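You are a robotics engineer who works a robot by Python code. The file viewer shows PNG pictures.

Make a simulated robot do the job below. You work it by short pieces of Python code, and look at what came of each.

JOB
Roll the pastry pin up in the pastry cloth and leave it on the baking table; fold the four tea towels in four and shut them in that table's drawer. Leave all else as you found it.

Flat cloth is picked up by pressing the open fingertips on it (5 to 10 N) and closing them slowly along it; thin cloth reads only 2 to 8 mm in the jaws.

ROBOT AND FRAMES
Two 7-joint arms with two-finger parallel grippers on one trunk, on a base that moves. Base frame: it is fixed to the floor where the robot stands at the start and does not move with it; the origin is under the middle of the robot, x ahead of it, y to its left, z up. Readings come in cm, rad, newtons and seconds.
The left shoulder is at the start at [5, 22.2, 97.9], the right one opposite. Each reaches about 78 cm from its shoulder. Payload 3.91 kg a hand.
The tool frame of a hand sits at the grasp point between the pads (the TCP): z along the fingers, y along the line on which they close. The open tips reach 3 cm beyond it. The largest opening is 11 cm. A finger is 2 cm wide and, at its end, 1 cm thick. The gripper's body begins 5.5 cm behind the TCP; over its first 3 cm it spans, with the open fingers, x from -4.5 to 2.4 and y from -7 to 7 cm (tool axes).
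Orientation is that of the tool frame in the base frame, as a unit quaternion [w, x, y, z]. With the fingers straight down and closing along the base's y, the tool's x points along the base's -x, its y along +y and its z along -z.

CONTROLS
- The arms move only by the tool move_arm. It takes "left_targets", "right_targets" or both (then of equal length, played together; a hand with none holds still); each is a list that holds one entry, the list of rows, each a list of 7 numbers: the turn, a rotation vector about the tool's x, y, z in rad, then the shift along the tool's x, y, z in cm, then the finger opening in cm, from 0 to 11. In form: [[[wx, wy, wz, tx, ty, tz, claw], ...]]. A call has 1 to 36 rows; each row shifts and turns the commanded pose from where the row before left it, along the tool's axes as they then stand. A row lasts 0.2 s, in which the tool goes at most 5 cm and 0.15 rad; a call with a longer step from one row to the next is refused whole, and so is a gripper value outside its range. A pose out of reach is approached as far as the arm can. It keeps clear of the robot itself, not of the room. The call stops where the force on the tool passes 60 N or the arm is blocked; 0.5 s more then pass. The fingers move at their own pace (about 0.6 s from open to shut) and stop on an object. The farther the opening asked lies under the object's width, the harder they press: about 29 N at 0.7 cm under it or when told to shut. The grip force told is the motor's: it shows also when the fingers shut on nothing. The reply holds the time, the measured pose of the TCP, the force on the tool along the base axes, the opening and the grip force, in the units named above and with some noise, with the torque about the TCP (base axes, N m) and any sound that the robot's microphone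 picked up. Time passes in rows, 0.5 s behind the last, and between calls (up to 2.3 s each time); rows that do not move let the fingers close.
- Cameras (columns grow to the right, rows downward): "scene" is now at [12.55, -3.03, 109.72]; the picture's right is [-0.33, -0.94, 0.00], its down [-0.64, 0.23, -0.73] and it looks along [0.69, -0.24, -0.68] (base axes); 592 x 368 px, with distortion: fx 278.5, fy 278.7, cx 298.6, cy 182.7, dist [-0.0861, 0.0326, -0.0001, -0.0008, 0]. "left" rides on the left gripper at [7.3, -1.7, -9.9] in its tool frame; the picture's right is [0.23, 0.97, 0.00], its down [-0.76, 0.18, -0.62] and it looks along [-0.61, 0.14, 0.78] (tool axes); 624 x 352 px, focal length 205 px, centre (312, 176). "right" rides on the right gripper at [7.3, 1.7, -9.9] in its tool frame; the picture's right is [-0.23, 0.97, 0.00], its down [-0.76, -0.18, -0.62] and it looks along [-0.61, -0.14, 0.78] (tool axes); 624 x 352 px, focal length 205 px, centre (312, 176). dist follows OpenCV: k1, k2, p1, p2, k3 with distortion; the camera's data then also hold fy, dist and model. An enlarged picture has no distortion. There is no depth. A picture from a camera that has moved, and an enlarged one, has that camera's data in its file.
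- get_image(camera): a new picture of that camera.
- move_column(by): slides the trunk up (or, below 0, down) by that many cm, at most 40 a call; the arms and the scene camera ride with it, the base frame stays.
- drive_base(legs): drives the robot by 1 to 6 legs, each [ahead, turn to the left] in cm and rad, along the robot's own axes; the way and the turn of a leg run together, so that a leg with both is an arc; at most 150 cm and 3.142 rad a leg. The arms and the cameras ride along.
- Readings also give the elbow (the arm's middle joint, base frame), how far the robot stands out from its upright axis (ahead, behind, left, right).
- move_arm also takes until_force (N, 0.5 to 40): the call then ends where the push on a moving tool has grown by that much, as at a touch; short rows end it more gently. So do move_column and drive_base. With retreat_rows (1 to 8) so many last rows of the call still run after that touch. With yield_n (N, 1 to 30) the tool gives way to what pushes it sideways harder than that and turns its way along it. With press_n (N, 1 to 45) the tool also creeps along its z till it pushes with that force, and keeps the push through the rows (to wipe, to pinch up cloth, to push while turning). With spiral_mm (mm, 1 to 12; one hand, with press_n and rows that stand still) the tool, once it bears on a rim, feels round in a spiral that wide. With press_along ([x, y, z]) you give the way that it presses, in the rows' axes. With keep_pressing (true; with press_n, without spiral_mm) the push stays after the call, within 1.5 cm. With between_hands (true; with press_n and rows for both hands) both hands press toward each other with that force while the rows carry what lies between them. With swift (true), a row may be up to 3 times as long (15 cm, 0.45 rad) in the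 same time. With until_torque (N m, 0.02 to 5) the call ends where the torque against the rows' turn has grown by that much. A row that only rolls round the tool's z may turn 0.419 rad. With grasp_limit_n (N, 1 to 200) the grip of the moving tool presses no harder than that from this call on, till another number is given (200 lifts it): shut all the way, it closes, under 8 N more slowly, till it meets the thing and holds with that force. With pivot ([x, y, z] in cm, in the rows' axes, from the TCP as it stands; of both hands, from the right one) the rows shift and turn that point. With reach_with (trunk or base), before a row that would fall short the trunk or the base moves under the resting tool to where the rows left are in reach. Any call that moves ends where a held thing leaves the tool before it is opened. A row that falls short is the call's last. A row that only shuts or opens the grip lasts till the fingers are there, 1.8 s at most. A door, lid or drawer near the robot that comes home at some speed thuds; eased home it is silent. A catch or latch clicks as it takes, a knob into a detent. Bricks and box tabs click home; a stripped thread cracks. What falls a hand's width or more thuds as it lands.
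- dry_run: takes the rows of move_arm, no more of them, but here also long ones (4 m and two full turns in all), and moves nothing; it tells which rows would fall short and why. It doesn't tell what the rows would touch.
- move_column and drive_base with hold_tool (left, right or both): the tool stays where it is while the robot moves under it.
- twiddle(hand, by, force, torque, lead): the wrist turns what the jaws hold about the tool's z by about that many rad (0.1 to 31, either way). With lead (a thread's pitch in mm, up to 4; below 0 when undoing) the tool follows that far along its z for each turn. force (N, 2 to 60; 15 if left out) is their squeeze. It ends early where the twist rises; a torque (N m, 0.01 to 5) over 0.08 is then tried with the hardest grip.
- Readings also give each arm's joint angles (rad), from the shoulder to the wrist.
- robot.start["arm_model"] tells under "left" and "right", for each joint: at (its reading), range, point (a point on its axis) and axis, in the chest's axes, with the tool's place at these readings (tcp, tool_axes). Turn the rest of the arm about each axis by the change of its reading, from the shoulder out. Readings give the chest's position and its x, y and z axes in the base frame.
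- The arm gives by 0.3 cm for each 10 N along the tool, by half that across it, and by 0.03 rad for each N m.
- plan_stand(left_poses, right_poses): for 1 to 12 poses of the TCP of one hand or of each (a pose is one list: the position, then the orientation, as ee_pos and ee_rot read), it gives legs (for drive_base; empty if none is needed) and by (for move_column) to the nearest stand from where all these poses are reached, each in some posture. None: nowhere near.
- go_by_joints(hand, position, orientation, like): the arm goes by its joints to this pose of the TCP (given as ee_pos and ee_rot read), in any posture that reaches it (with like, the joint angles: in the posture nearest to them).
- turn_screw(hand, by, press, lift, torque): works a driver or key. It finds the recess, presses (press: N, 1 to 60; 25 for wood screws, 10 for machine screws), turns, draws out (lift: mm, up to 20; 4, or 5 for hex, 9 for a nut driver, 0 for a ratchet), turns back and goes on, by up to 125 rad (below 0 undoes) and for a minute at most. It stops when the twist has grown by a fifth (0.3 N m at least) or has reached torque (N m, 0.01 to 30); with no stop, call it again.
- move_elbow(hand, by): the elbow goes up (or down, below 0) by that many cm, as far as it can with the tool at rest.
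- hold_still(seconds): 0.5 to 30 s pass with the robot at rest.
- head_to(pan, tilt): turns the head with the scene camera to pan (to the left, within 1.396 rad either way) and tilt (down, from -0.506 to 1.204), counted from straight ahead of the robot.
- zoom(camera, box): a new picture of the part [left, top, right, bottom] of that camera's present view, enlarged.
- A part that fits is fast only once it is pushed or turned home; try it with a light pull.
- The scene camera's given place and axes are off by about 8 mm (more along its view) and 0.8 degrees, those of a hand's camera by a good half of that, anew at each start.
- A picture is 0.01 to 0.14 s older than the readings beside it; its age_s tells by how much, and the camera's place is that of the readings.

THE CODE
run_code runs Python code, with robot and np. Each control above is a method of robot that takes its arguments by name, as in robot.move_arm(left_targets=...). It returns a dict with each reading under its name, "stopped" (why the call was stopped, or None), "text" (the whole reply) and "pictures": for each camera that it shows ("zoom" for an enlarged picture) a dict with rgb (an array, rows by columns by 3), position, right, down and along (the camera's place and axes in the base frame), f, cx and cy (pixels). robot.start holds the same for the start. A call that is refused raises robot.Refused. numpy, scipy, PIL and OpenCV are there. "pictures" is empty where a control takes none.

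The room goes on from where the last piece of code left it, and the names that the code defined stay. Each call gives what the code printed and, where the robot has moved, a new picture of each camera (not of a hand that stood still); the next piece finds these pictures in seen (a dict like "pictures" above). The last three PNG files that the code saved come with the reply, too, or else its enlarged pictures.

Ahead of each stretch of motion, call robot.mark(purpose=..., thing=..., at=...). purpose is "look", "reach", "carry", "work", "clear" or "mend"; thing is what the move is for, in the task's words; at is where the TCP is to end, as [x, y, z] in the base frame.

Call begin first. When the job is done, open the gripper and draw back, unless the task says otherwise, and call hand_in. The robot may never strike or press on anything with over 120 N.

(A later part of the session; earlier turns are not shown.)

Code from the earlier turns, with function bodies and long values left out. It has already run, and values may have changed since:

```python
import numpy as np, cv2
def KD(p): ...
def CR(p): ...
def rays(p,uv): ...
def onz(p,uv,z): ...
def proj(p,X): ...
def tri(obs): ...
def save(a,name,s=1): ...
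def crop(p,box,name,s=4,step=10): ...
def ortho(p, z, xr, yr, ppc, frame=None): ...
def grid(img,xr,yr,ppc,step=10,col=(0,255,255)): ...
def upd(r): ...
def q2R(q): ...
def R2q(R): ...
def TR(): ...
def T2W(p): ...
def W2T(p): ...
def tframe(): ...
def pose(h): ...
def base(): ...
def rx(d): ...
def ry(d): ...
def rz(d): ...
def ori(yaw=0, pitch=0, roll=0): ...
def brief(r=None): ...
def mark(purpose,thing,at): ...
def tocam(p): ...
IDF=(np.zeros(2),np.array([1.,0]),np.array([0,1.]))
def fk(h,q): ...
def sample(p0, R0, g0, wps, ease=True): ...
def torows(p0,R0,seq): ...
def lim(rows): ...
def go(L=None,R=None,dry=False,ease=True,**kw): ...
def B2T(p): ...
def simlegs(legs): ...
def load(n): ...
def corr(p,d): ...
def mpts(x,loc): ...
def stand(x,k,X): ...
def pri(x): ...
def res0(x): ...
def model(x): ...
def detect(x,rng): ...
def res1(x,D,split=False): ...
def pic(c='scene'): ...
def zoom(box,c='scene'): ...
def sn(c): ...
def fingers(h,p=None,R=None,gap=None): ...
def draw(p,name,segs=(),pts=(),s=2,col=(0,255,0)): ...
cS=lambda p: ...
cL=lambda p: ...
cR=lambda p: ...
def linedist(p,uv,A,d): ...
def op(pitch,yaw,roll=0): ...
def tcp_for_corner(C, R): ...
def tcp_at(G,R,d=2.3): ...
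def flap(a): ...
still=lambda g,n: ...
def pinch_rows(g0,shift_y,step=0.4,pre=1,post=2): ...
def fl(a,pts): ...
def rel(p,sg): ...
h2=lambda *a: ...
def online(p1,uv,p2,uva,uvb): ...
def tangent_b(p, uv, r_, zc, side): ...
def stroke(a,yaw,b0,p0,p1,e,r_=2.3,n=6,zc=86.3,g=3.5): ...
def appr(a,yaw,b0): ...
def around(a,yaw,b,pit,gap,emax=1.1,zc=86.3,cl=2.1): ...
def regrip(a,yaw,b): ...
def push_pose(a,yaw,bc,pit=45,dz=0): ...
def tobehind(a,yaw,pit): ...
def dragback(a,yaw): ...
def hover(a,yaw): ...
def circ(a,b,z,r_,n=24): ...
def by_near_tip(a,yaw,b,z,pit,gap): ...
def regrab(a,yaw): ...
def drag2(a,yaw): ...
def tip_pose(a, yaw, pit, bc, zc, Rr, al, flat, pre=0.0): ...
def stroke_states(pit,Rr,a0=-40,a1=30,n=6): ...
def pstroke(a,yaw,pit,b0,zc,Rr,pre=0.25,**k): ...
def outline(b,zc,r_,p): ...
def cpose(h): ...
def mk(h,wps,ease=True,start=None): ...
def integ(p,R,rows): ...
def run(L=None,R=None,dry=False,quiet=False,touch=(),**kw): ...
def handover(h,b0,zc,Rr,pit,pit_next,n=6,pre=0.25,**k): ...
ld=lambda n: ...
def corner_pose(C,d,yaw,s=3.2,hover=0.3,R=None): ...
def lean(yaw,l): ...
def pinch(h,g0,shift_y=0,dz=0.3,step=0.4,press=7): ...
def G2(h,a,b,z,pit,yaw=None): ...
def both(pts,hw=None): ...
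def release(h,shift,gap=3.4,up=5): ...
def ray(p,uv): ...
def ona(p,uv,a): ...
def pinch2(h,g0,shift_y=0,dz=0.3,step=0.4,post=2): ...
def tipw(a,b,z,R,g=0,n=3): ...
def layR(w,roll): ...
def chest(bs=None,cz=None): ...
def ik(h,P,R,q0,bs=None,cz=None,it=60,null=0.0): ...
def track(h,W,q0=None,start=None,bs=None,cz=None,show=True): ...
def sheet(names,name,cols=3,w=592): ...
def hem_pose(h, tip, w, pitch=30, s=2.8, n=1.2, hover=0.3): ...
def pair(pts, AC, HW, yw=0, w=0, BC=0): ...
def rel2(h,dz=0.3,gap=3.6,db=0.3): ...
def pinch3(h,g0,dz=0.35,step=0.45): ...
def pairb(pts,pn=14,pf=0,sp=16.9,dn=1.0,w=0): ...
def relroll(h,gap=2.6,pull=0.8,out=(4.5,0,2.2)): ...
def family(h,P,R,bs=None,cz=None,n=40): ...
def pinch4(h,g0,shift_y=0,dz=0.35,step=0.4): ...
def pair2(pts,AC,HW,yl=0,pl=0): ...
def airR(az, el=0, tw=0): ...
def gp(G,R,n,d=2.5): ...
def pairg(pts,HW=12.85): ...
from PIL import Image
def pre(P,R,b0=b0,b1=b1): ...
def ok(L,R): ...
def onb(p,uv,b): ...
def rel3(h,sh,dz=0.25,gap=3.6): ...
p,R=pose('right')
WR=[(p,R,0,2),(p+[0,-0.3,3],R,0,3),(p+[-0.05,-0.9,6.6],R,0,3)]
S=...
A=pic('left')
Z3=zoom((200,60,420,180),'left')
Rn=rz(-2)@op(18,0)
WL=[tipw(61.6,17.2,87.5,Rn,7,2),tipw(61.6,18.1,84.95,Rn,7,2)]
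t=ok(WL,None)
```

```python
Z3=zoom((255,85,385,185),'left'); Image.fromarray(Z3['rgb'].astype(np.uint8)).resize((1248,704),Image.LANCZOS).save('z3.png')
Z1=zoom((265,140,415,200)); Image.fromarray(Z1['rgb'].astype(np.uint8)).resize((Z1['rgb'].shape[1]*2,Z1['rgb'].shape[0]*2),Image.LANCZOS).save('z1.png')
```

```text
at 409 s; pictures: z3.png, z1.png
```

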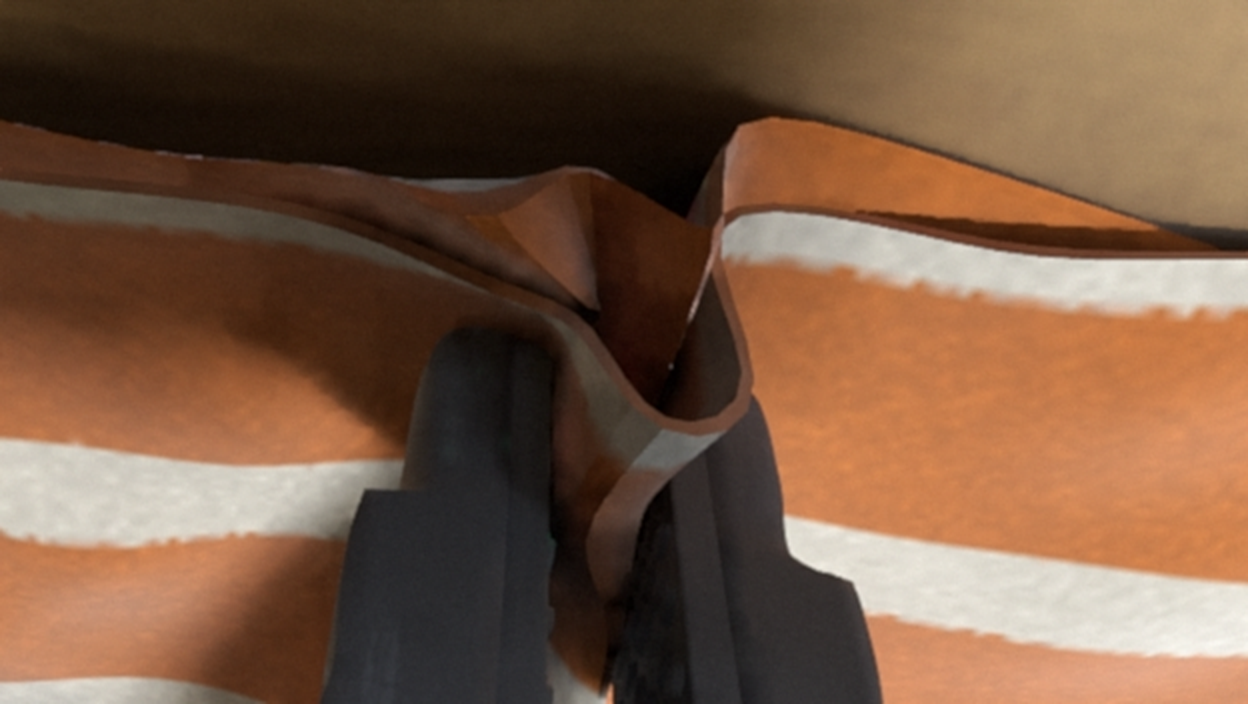

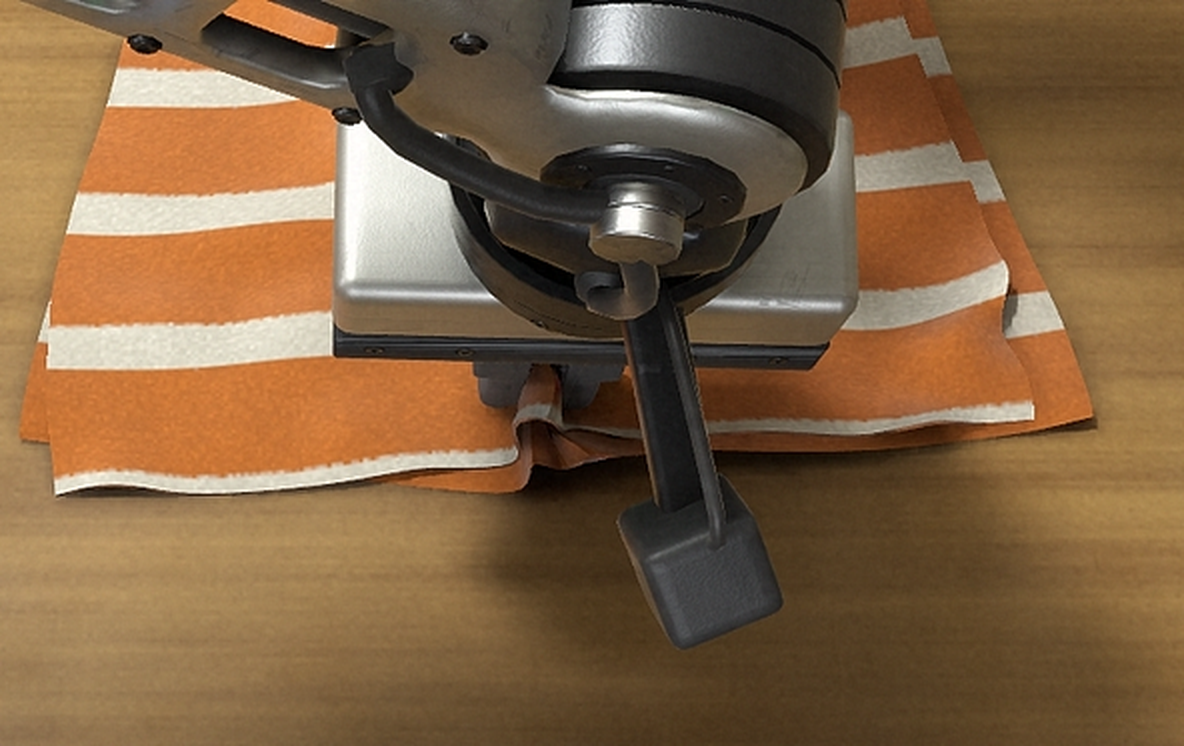

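```python
pl,Rl=pose('left'); pr,Rr_=pose('right')
LAY=[(62,15.8,96,-3,5),(65.5,10,103.5,-15,5),(73,3.5,104.5,-33,5),(78.5,0.9,103.5,-46,4)]
F,N=pairb(LAY,pn=13,sp=13.5,dn=0.3)
F=[(pr,Rr_,0,2)]+F; N=[(pl,Rl,0,2)]+N
t=ok(N,F); print(t,lim(mk('left',N)),lim(mk('right',F)))
ql,_=track('left',N); qr,_=track('right',F)
LAY2=[(78,0.9,99,-46,2),(71.6,0.9,92.3,-44,3),(66,0.9,87.4,-42,3),(64,0.9,86,-41,2)]
F2,N2=pairb(LAY2,pn=11,sp=13.5,dn=0.3)
track('left',N2,ql,N[-1][:2]); track('right',F2,qr,F[-1][:2])
print(ok(N+N2,F+F2))
```

```text
every row is in reach (21, 2.95, 0.067) (21, 2.36, 0.067)
2 [ 1.47 -0.06 -2.07  1.46 -1.99  1.09 -1.44] 0.0 0.0 [ 36.   9. 119.]
7 [ 1.66  0.04 -1.87  1.65 -1.74  1.23 -1.47] 0.0 0.0 [ 33.  10. 126.]
12 [ 1.76  0.09 -1.71  1.9  -1.73  1.2  -1.25] 0.0 0.0 [ 32.   9. 129.]
17 [ 1.67 -0.02 -1.68  2.02 -2.05  1.06 -0.87] 0.0 0.0 [ 35.   9. 126.]
21 [ 1.52 -0.11 -1.72  1.99 -2.41  0.98 -0.66] 0.0 0.0 [ 38.   9. 122.]
2 [ 1.5   0.21 -1.88  1.03 -1.5   1.23 -2.27] 0.0 0.0 [ 81.   9. 121.]
7 [ 1.61  0.2  -1.86  1.07 -1.44  1.39 -2.28] 0.0 0.0 [ 81.   9. 124.]
12 [ 1.82  0.29 -1.89  1.42 -1.42  1.6  -2.06] 0.0 0.0 [ 84.   8. 130.]
17 [ 1.92  0.38 -2.02  1.76 -1.47  1.77 -1.87] 0.0 0.0 [ 86.   7. 132.]
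21 [ 1.92  0.4  -2.15  1.88 -1.54  1.86 -1.79] 0.0 0.0 [ 87.   6. 132.]
2 [ 1.43 -0.09 -1.82  1.96 -2.51  0.9  -0.67] 0.0 0.0 [ 37.   9. 119.]
5 [ 1.31  0.1  -1.97  2.06 -2.72  0.85 -0.65] 0.0 0.0 [ 31.   8. 115.]
8 [ 1.13  0.31 -1.98  2.1  -2.83  0.82 -0.82] 0.0 0.0 [ 25.   6. 110.]
10 [ 1.04  0.4  -1.93  2.11 -2.83  0.82 -0.94] 0.0 0.0 [ 23.   4. 109.]
2 [ 1.82  0.36 -2.19  1.84 -1.6   1.8  -1.74] 0.0 0.0 [ 86.   8. 129.]
5 [ 1.64  0.15 -2.18  1.63 -1.62  1.74 -1.67] 0.0 0.0 [ 80.   9. 124.]
8 [ 1.49 -0.02 -2.17  1.4  -1.63  1.69 -1.68] 0.0 0.0 [ 75.   9. 120.]
10 [ 1.45 -0.08 -2.17  1.31 -1.64  1.68 -1.69] 0.0 0.0 [ 73.   9. 119.]
every row is in reach
at 409 s; pictures: scene
```

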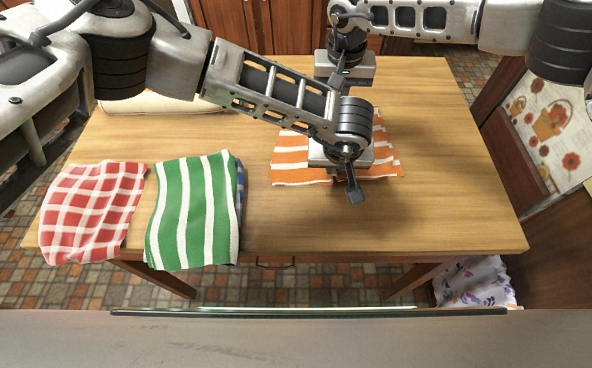

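```python
mark('work','orange tea towel',F[-1][0])
r=go(N,F)
S=pic('scene'); draw(S,'s1.png',[],[])
```

```text
stopped=None left joints allow a turn about the tool's z of: [2.094, -2.967] | right joints allow a turn about the tool's z of: [4.887, -1.222] | stops so far: 1, the hardest at 64 N
l p=[76.7, 0.3, 105.0] z=[0.7, 0.22, -0.68] y=[-0.69, -0.01, -0.72] gap=0.73 gf=6.6 F=[-3.2, -0.5, 0.5] q=[1.49, -0.1, -1.72, 1.98, -2.41, 0.98, -0.69] el=[38.0, 9.0, 121.0]
r p=[76.2, 14.4, 105.6] z=[0.72, -0.01, -0.69] y=[-0.69, 0.0, -0.72] gap=0.35 gf=27.3 F=[1.8, -0.5, 0.6] q=[1.91, 0.4, -2.14, 1.87, -1.54, 1.87, -1.79] el=[87.0, 6.0, 132.0]
base=[54.713, -25.422, 0.0] chestz=123.5 t=413.9 out=[44.0, 29.0, 29.0, 39.0]
at 414 s; pictures: scene, right, left, s1.png
```

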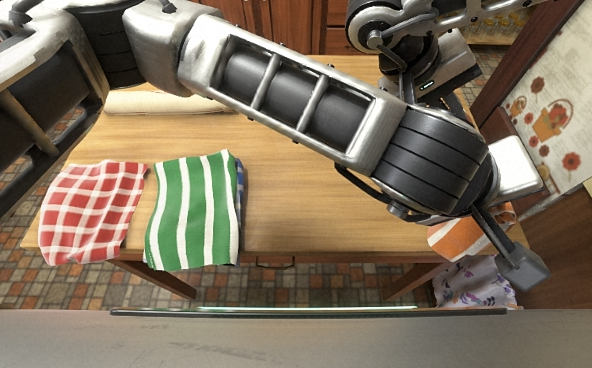

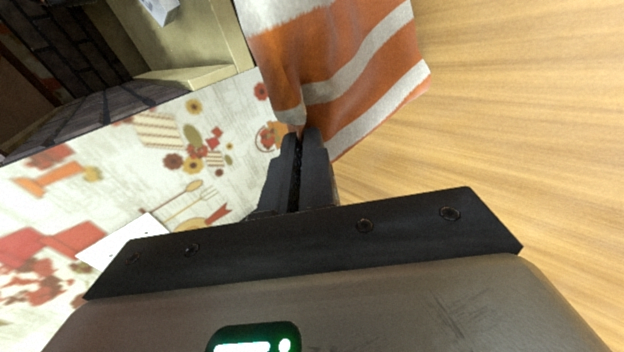

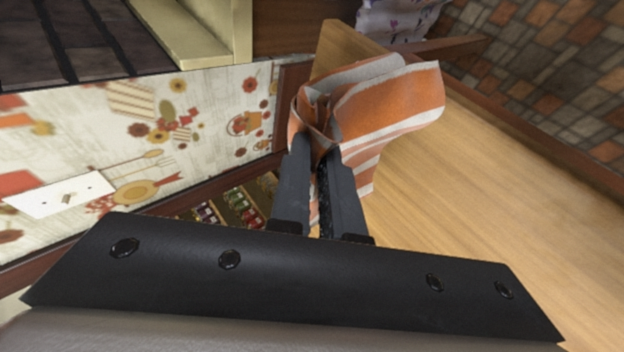

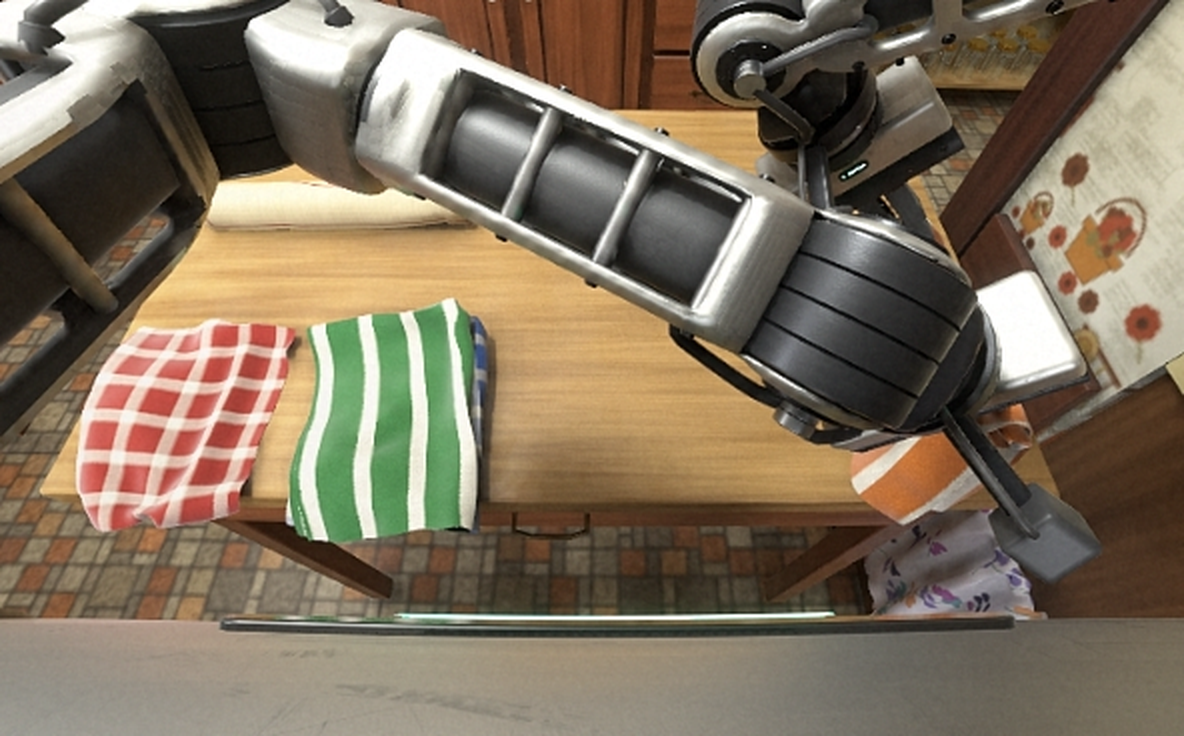

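```python
Z3=zoom((270,40,460,200),'left'); Image.fromarray(Z3['rgb'].astype(np.uint8)).resize((1248,704),Image.LANCZOS).save('z3.png')
Z1=zoom((410,190,530,275)); Image.fromarray(Z1['rgb'].astype(np.uint8)).resize((Z1['rgb'].shape[1]*3//2,Z1['rgb'].shape[0]*3//2),Image.LANCZOS).save('z1.png')
A=pic('left'); B=pic('right')
print(tri([(A,(438,61)),(S,(452,262))])); print(tri([(A,(372,192)),(B,(431,72))]))
```

```text
(array([78.63084177, -3.24490815, 90.0249264 ]), [0.04, 0.04])
(array([75.88963433, 14.20030434, 89.36057604]), [0.13, 0.13])
at 415 s; pictures: z3.png, z1.png
```

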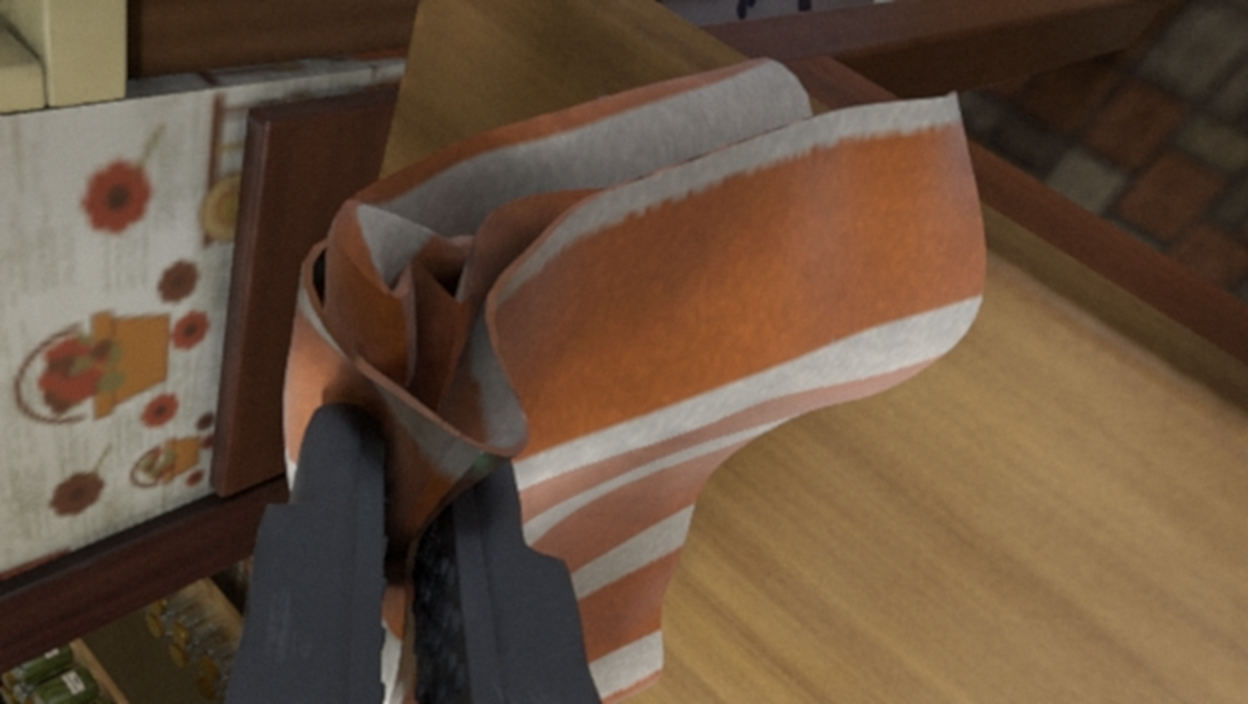

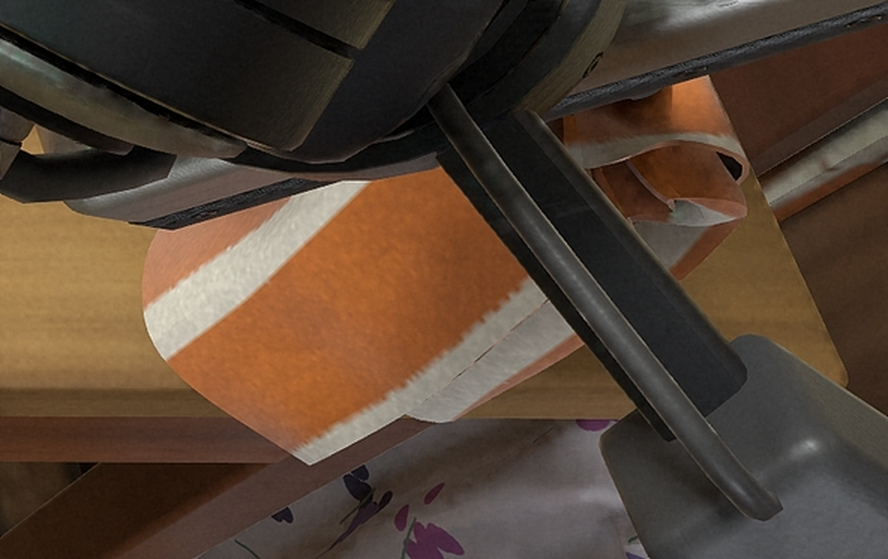

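```python
LAY2=[(80,0.9,98.6,-46,2),(76.3,0.9,95.8,-45,2),(70.8,0.9,91.2,-44,3),(65.8,0.9,87.3,-42,3),(63.6,0.9,86,-41,2)]
F2,N2=pairb(LAY2,pn=10,sp=13.6,dn=0.3)
t=ok(N2,F2); print(t)
if 'every row is in reach' in t:
    mark('carry','orange tea towel',F2[-1][0])
    r=go(N2,F2)
    S=pic('scene'); draw(S,'s1.png',[],[])
```

```text
every row is in reach
stopped=None left joints allow a turn about the tool's z of: [2.269, -3.665] | right joints allow a turn about the tool's z of: [4.712, -1.222] | stops so far: 1, the hardest at 64 N
l p=[61.8, 0.5, 88.0] z=[0.65, 0.17, -0.74] y=[-0.75, 0.0, -0.66] gap=0.73 gf=6.8 F=[-2.5, -1.8, 0.7] q=[1.13, 0.39, -2.01, 2.1, -2.83, 0.76, -0.86] el=[23.0, 5.0, 111.0]
r p=[61.6, 14.5, 88.2] z=[0.65, -0.0, -0.76] y=[-0.76, -0.0, -0.65] gap=0.35 gf=28.0 F=[1.2, -1.0, 2.3] q=[1.44, -0.1, -2.16, 1.28, -1.64, 1.69, -1.71] el=[73.0, 9.0, 119.0]
base=[54.713, -25.422, 0.0] chestz=123.6 t=418.2 out=[44.0, 29.0, 38.0, 29.0]
at 418 s; pictures: scene, right, left, s1.png
```

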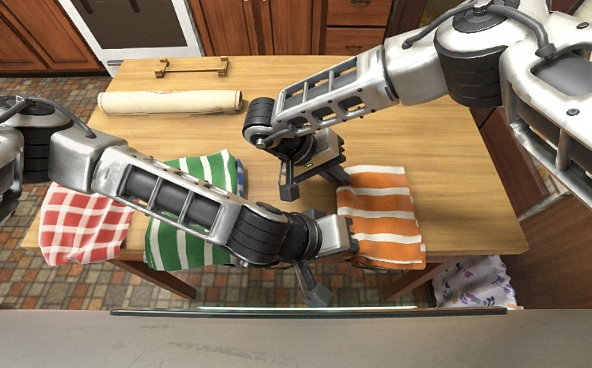

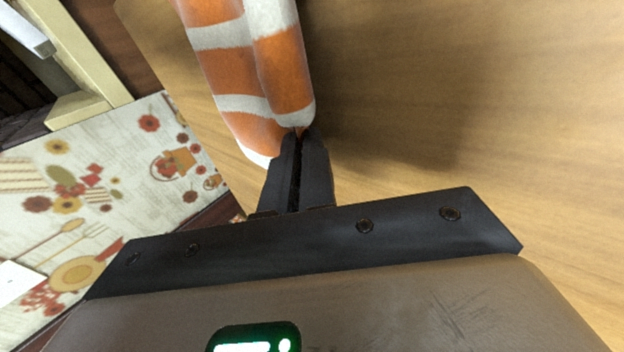

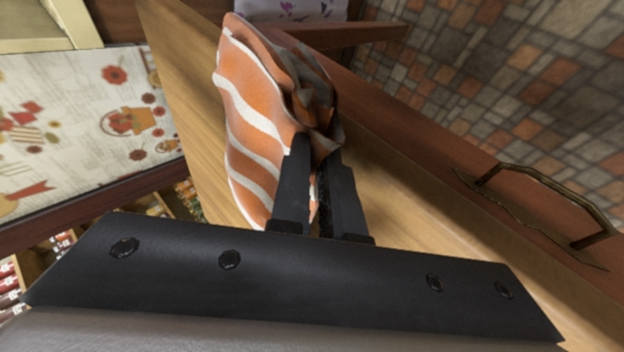

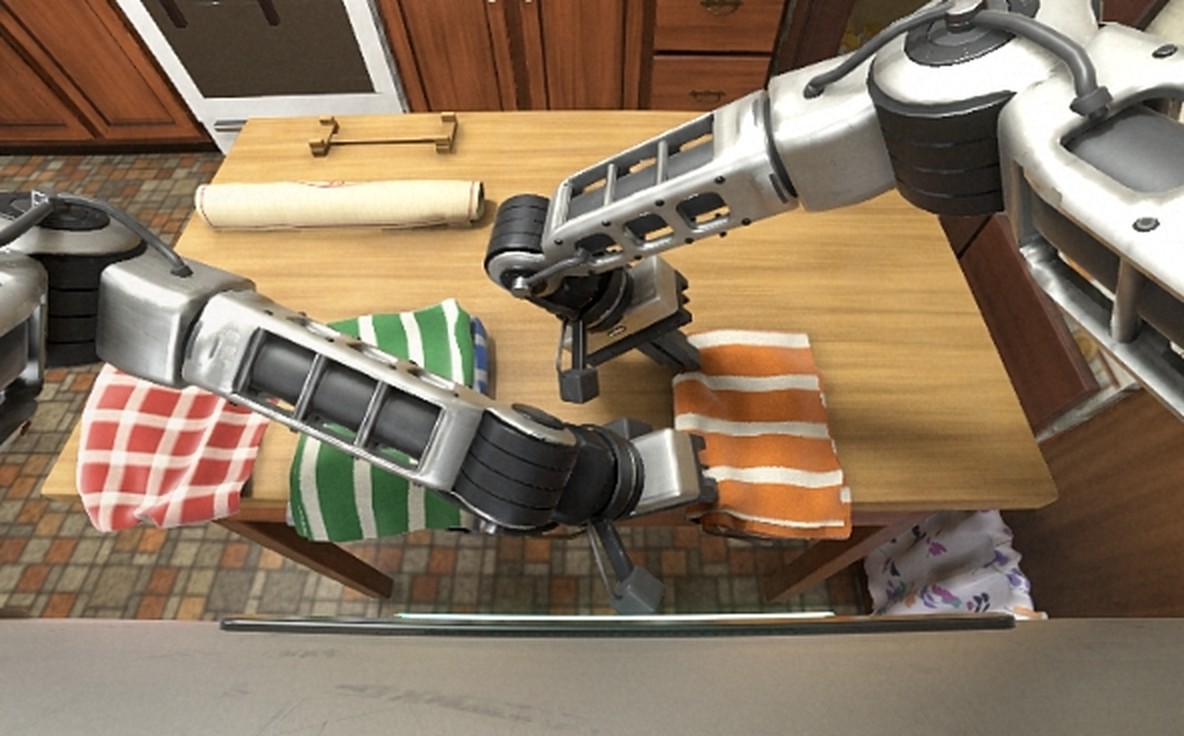

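```python
Z3=zoom((200,0,360,180),'left'); Image.fromarray(Z3['rgb'].astype(np.uint8)).resize((1248,704),Image.LANCZOS).save('z3.png')
Z1=zoom((325,155,445,280)); Image.fromarray(Z1['rgb'].astype(np.uint8)).resize((Z1['rgb'].shape[1]*3//2,Z1['rgb'].shape[0]*3//2),Image.LANCZOS).save('z1.png')
Z2=zoom((335,235,435,280)); Image.fromarray(Z2['rgb'].astype(np.uint8)).resize((Z2['rgb'].shape[1]*3//2,Z2['rgb'].shape[0]*3//2),Image.LANCZOS).save('z2.png')
```

```text
at 418 s; pictures: z3.png, z1.png, z2.png
```

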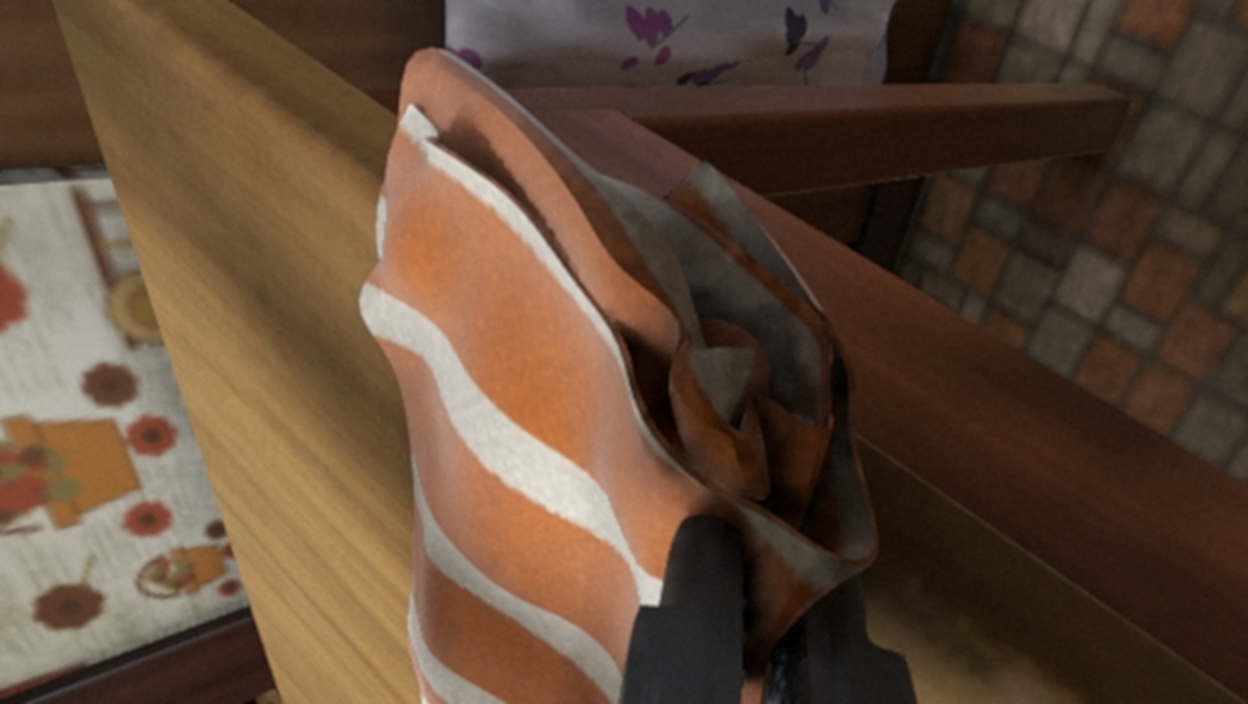

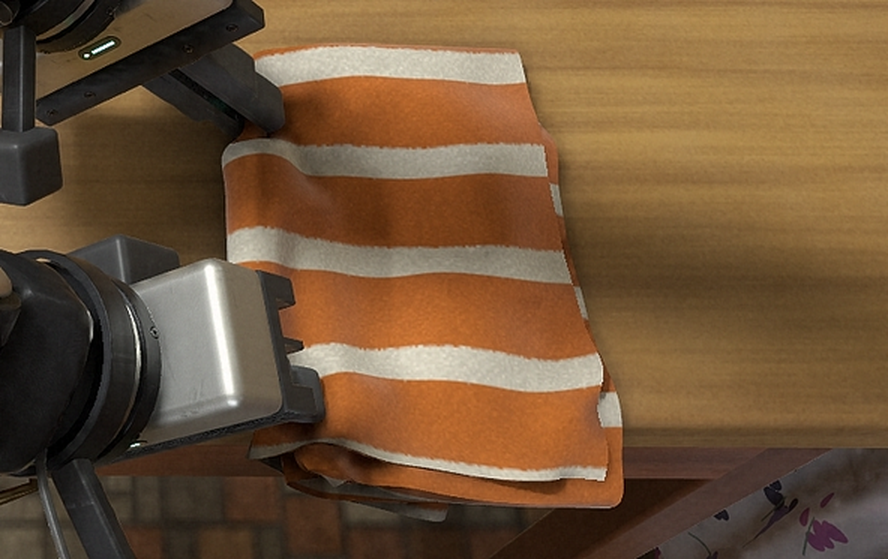

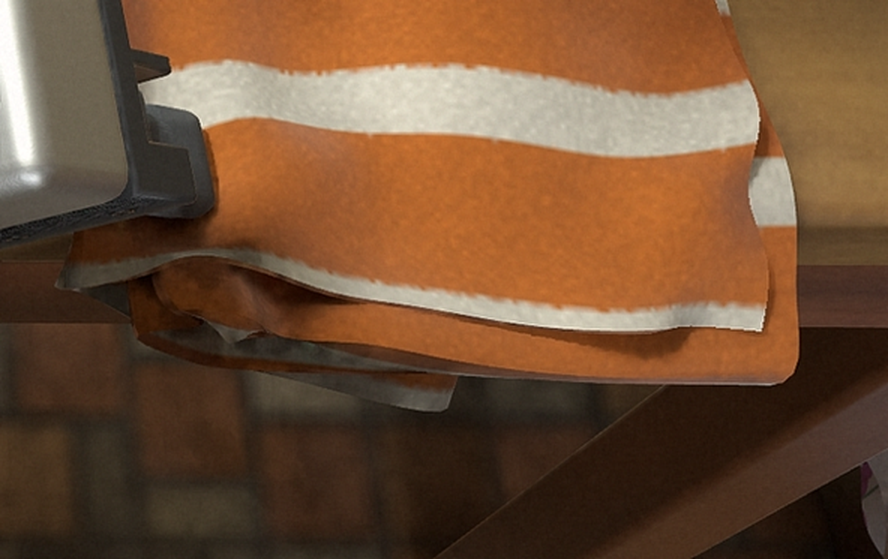

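```python
print('bottom corner',tri([(Z3,(705/2,162/2)),(Z2,(447/1.5,410/1.5))]))
print('top corner',tri([(Z3,(412/2,104/2)),(Z2,(763/1.5,330/1.5))]))
print('2nd corner',tri([(Z3,(432/2,50/2)),(Z2,(792/1.5,380/1.5))]))
B=pic('right'); Z4=zoom((170,0,330,180),'right'); Image.fromarray(Z4['rgb'].astype(np.uint8)).resize((1248,704),Image.LANCZOS).save('z2.png')
save(grid(ortho(Z1,86,(56,86),(-6,22),28,IDF),(56,86),(-6,22),28,2),'o1.png')
```

```text
bottom corner (array([70.30966329, -2.62115023, 81.36022488]), [0.04, 0.04])
top corner (array([76.32959156, -1.63395895, 83.91348987]), [0.02, 0.02])
2nd corner (array([77.1492648 , -2.35724448, 82.86360816]), [0.05, 0.05])
at 418 s; pictures: z2.png, o1.png
```

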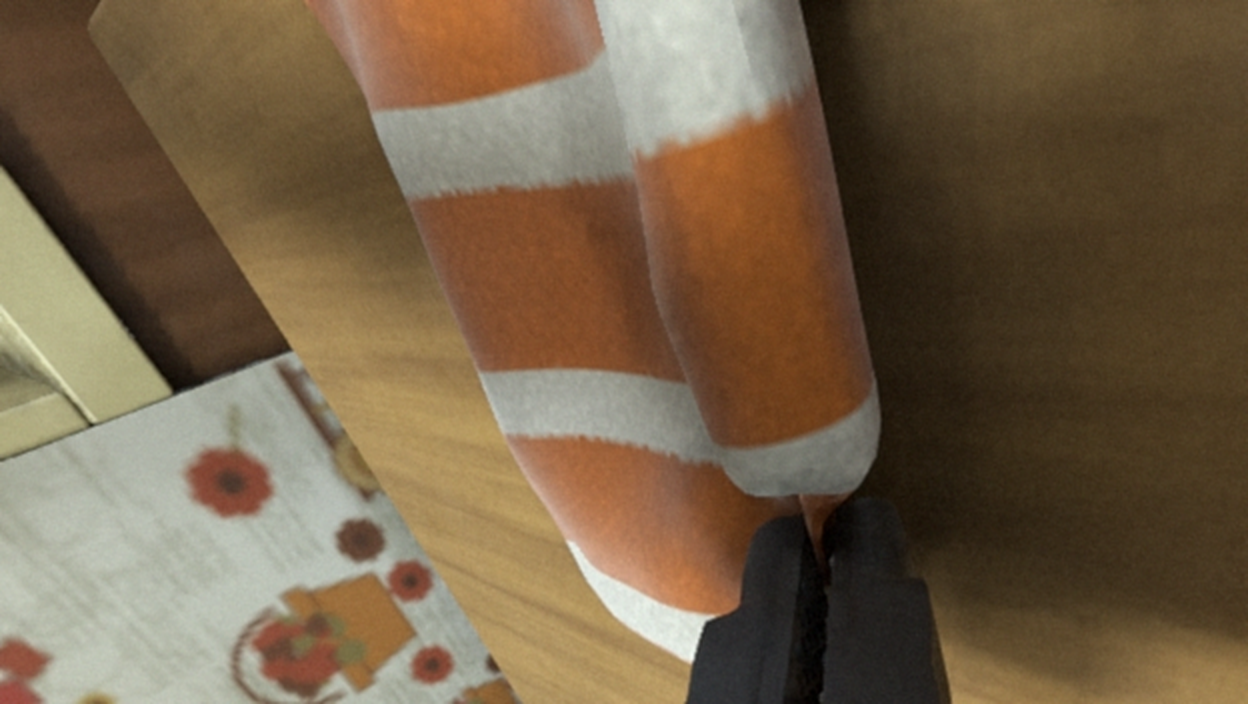

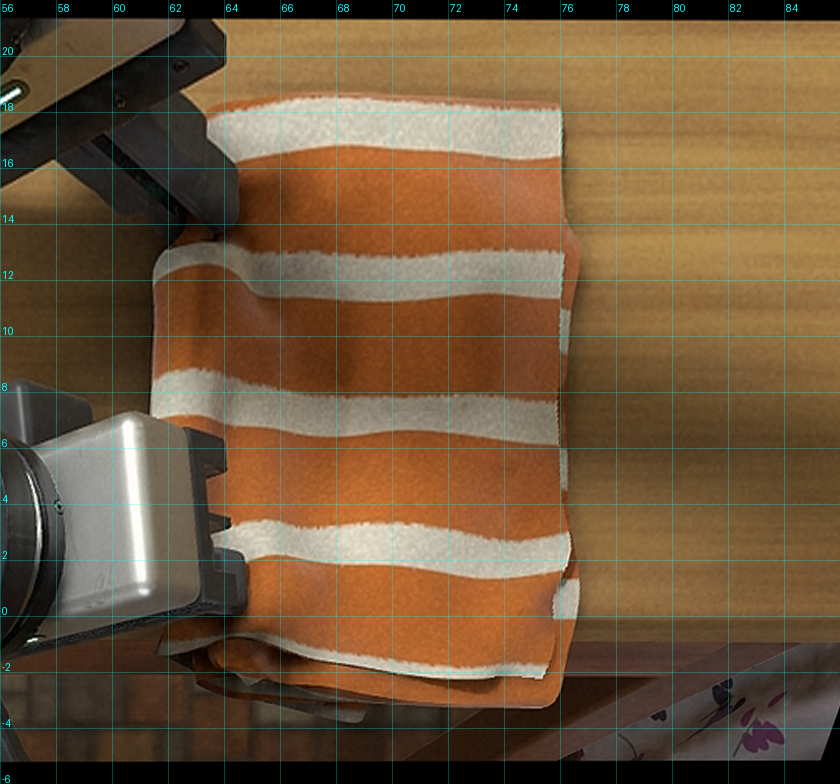

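```python
UP=[(67,2,91,-41,3),(75,4,100,-43,4),(83,5,102,-46,3)]
F,N=pairb(UP,pn=12,sp=13.6,dn=0.3)
t=ok(N,F); print(t); track('right',F)
if 'every row is in reach' in t:
    mark('mend','orange tea towel',F[-1][0])
    r=go(N,F)
    Z3=zoom((270,30,470,210),'left'); Image.fromarray(Z3['rgb'].astype(np.uint8)).resize((1248,704),Image.LANCZOS).save('z3.png')
    Z1=zoom((410,160,560,275)); Image.fromarray(Z1['rgb'].astype(np.uint8)).resize((Z1['rgb'].shape[1]*3//2,Z1['rgb'].shape[0]*3//2),Image.LANCZOS).save('z1.png')
```

```text
every row is in reach
3 [ 1.58  0.04 -2.13  1.47 -1.61  1.72 -1.71] 0.0 0.0 [ 76.  10. 123.]
7 [ 1.8   0.29 -2.12  1.68 -1.58  1.8  -1.84] 0.0 0.0 [ 84.   8. 129.]
10 [ 1.89  0.48 -2.2   1.75 -1.67  1.8  -1.97] 0.0 0.0 [ 89.   6. 131.]
stopped=None left joints allow a turn about the tool's z of: [1.92, -2.967] | right joints allow a turn about the tool's z of: [4.887, -1.047] | stops so far: 1, the hardest at 64 N
l p=[81.1, 4.5, 103.8] z=[0.7, 0.21, -0.68] y=[-0.7, 0.0, -0.72] gap=0.73 gf=7.0 F=[-2.9, -1.3, -0.4] q=[1.41, -0.18, -1.68, 1.71, -2.33, 0.88, -0.92] el=[40.0, 8.0, 119.0]
r p=[80.9, 18.5, 104.2] z=[0.72, 0.0, -0.69] y=[-0.69, 0.0, -0.72] gap=0.35 gf=28.3 F=[0.8, -0.5, 2.2] q=[1.9, 0.48, -2.21, 1.75, -1.67, 1.79, -1.97] el=[89.0, 6.0, 131.0]
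base=[54.713, -25.422, 0.0] chestz=123.6 t=421.0 out=[48.0, 29.0, 29.0, 42.0]
at 422 s; pictures: scene, right, left, z3.png, z1.png
```

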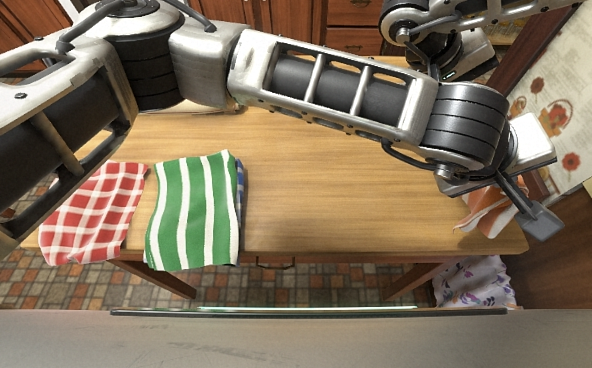

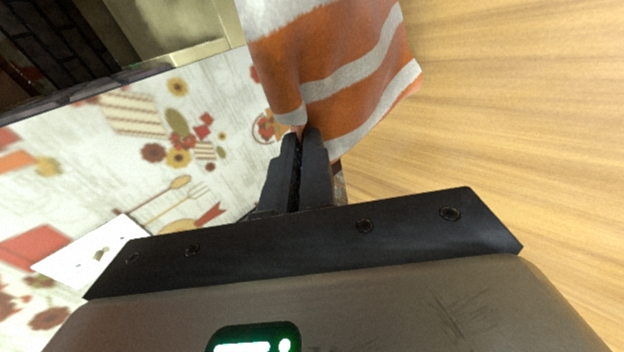

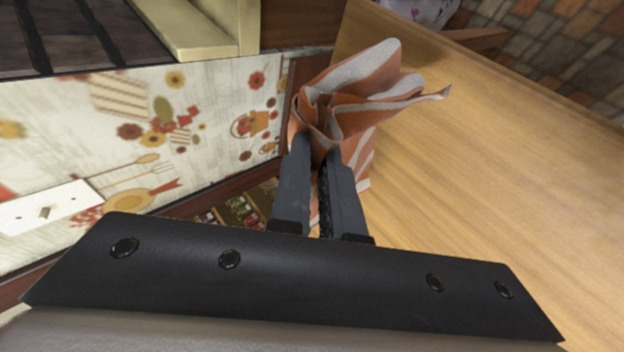

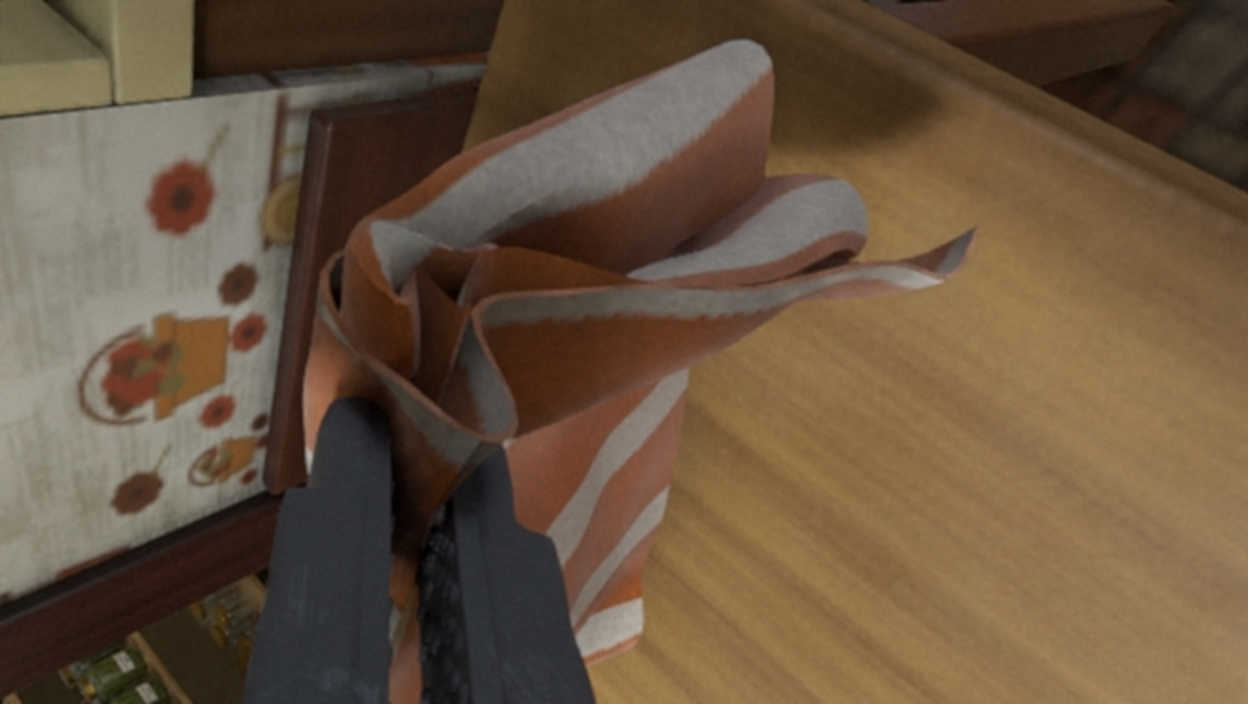

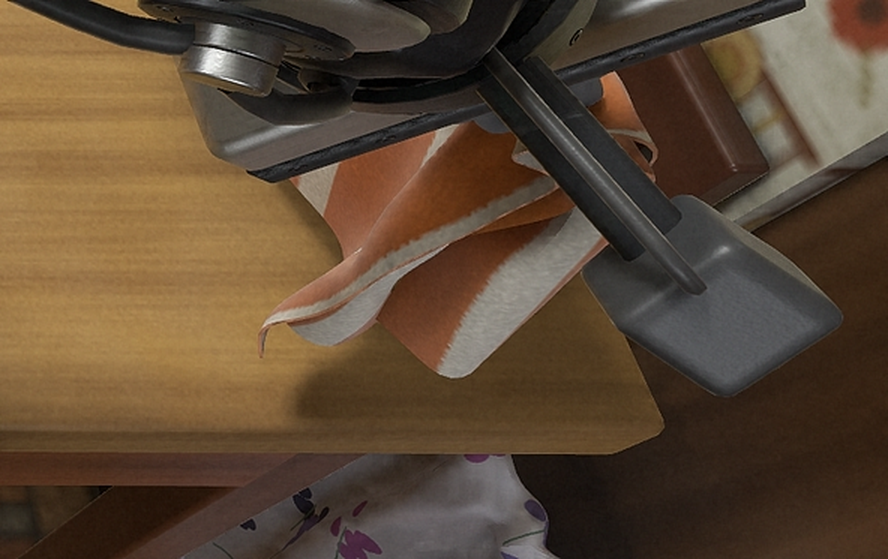

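```python
Z3=zoom((345,30,455,125),'left'); Image.fromarray(Z3['rgb'].astype(np.uint8)).resize((1248,704),Image.LANCZOS).save('z3.png')
Z1=zoom((445,185,535,245)); Image.fromarray(Z1['rgb'].astype(np.uint8)).resize((Z1['rgb'].shape[1]*2,Z1['rgb'].shape[0]*2),Image.LANCZOS).save('z1.png')
Z2=zoom((280,70,370,140),'left'); Image.fromarray(Z2['rgb'].astype(np.uint8)).resize((1248,704),Image.LANCZOS).save('z2.png')
```

```text
at 423 s; pictures: z3.png, z1.png, z2.png
```

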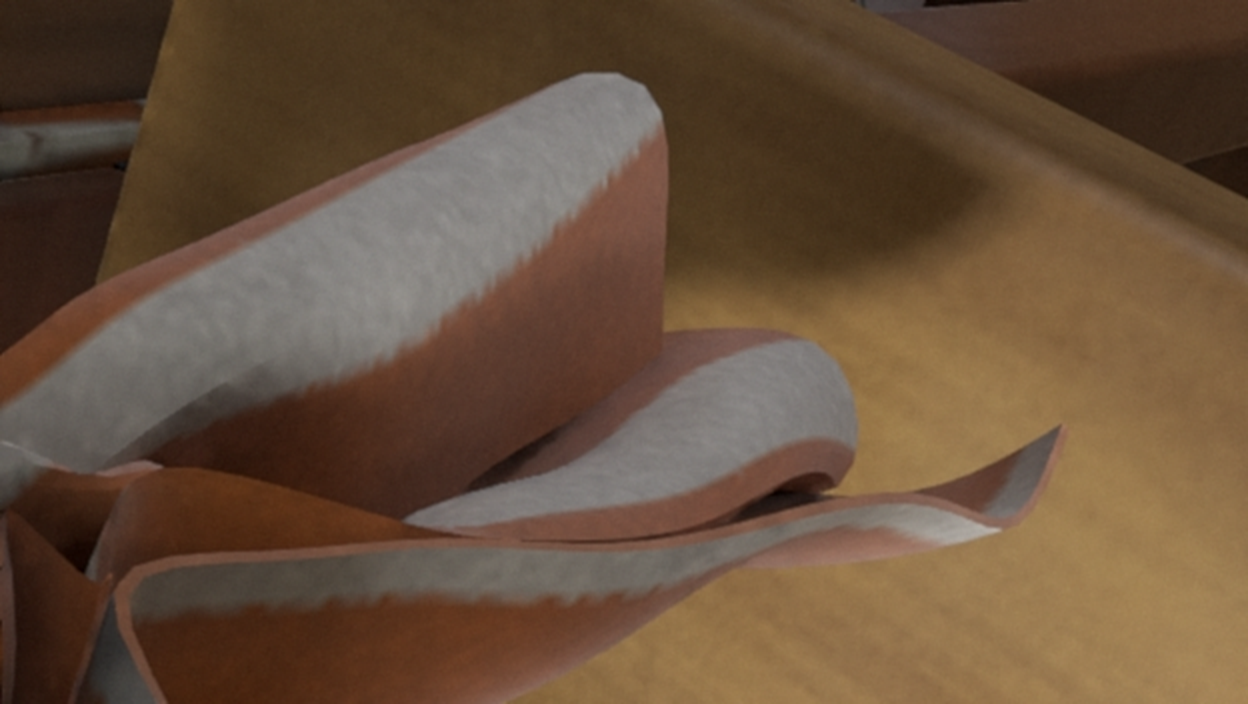

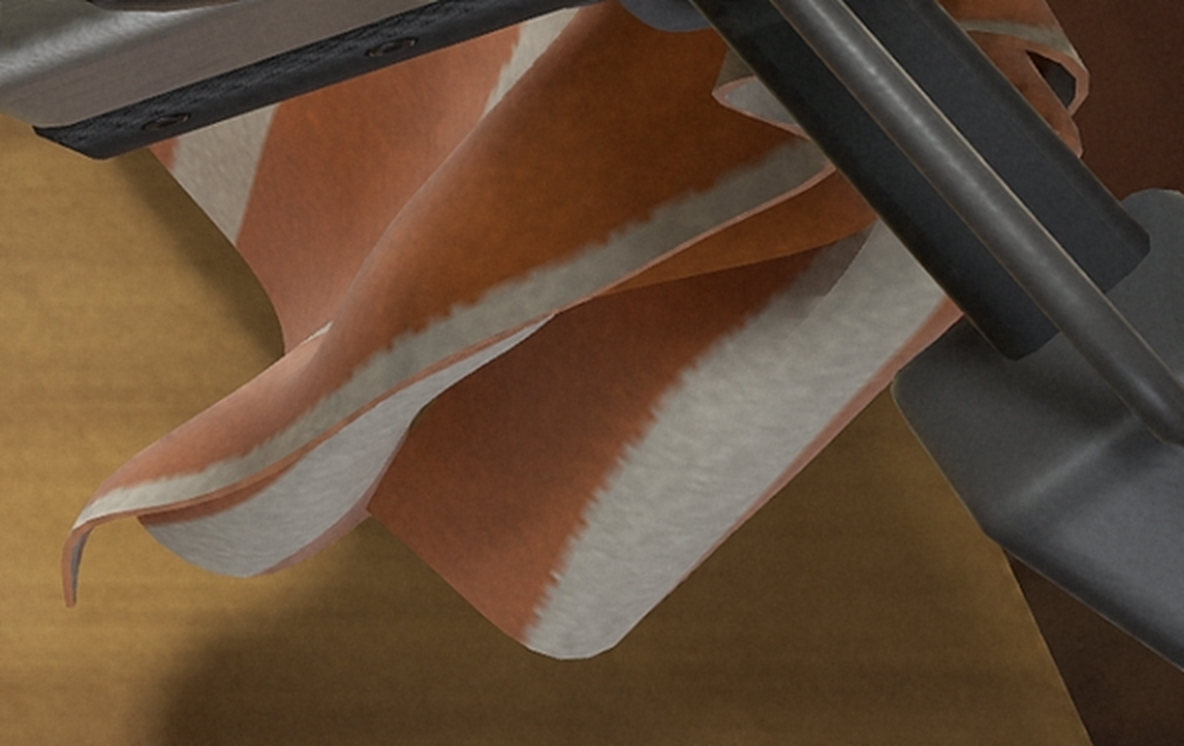

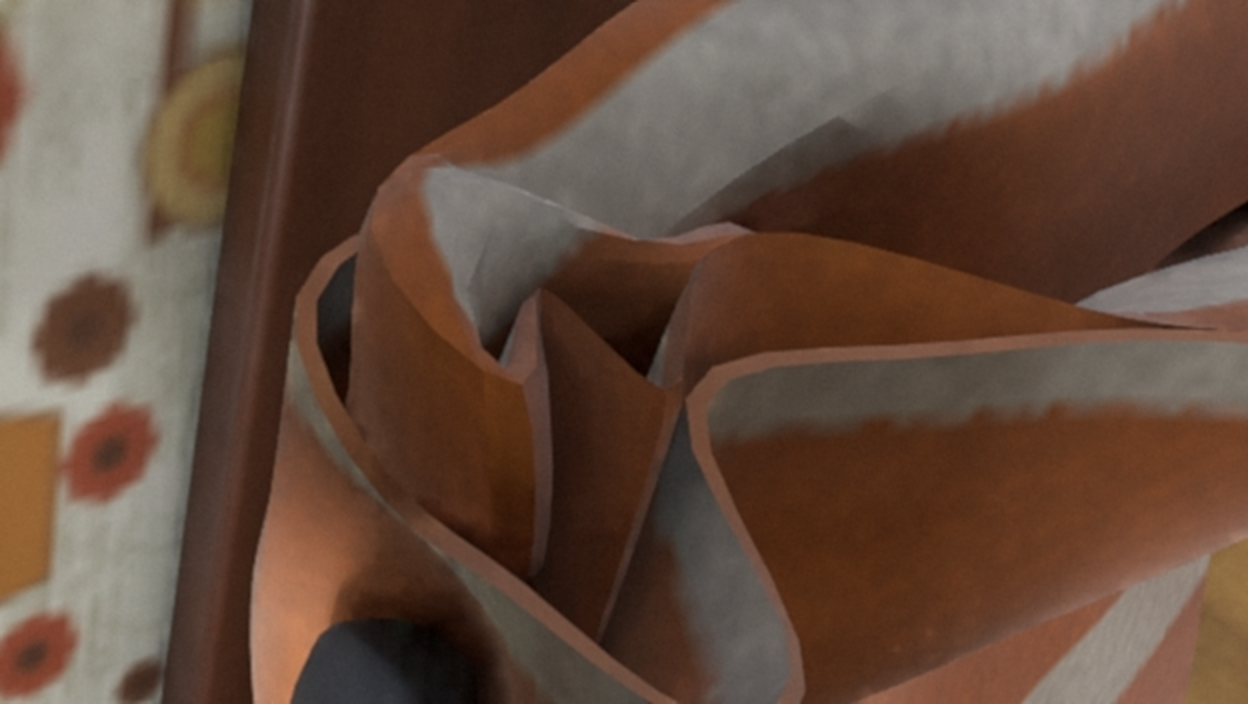

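```python
LAY2=[(82,5,98.6,-46,2),(77.2,5,95.3,-45,2),(71,5,90.8,-44,3),(66,5,87.3,-42,2),(64,5,86,-41,2)]
F2,N2=pairb(LAY2,pn=10,sp=13.6,dn=0.3)
def relw(w,gap=2.6,pull=0.8,out=(-4.5,0,2.2)):
    p,R=w[0],w[1]; y=R[:,1]*np.sign(R[2,1]); o=np.array(out,float); u=o*[1,1,0]/np.linalg.norm(o[:2]); p1=p+u*pull
    return [(p1,R,0,1),(p1+y*(gap/2-0.2),R,gap,2),(p1+y*(gap/2-0.2)+o,R,gap,3)]
N2+=relw(N2[-1]); F2+=relw(F2[-1])
N2+=[(np.array([47,9,99.]),op(20,0,-22),4,5),(np.array([40,16,102.]),op(28,0,-10),4,4)]
F2+=[(np.array([60,20,97.]),op(10,0,-20),3.2,5),(np.array([73,20,96.]),op(28,0,0),3.2,4)]
t=ok(N2,F2); print(t,lim(mk('left',N2)),lim(mk('right',F2)))
if 'every row is in reach' in t:
    mark('mend','orange tea towel',F2[-1][0])
    r=go(N2,F2)
    S=pic('scene'); draw(S,'s1.png',[],[])
```

```text
every row is in reach (26, 3.28, 0.104) (26, 4.13, 0.14)
stopped=None left joints allow a turn about the tool's z of: [1.571, -4.887] | right joints allow a turn about the tool's z of: [5.585, -1.571] | stops so far: 1, the hardest at 64 N
l p=[40.0, 16.1, 101.9] z=[0.17, 0.46, -0.87] y=[-0.98, 0.08, -0.15] gap=4.05 gf=0.0 F=[-1.0, -1.3, 1.6] q=[1.94, 0.84, -2.19, 2.26, -2.12, 0.92, -1.57] el=[11.0, -1.0, 130.0]
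r p=[72.9, 20.0, 95.9] z=[0.0, 0.47, -0.88] y=[-1.0, 0.0, 0.0] gap=3.17 gf=0.1 F=[-1.7, 1.3, 0.6] q=[1.68, 0.8, -2.1, 2.06, -2.27, 1.06, -1.61] el=[97.0, 2.0, 125.0]
base=[54.713, -25.422, 0.0] chestz=123.5 t=429.0 out=[48.0, 29.0, 50.0, 49.0]
at 429 s; pictures: scene, right, left, s1.png
```

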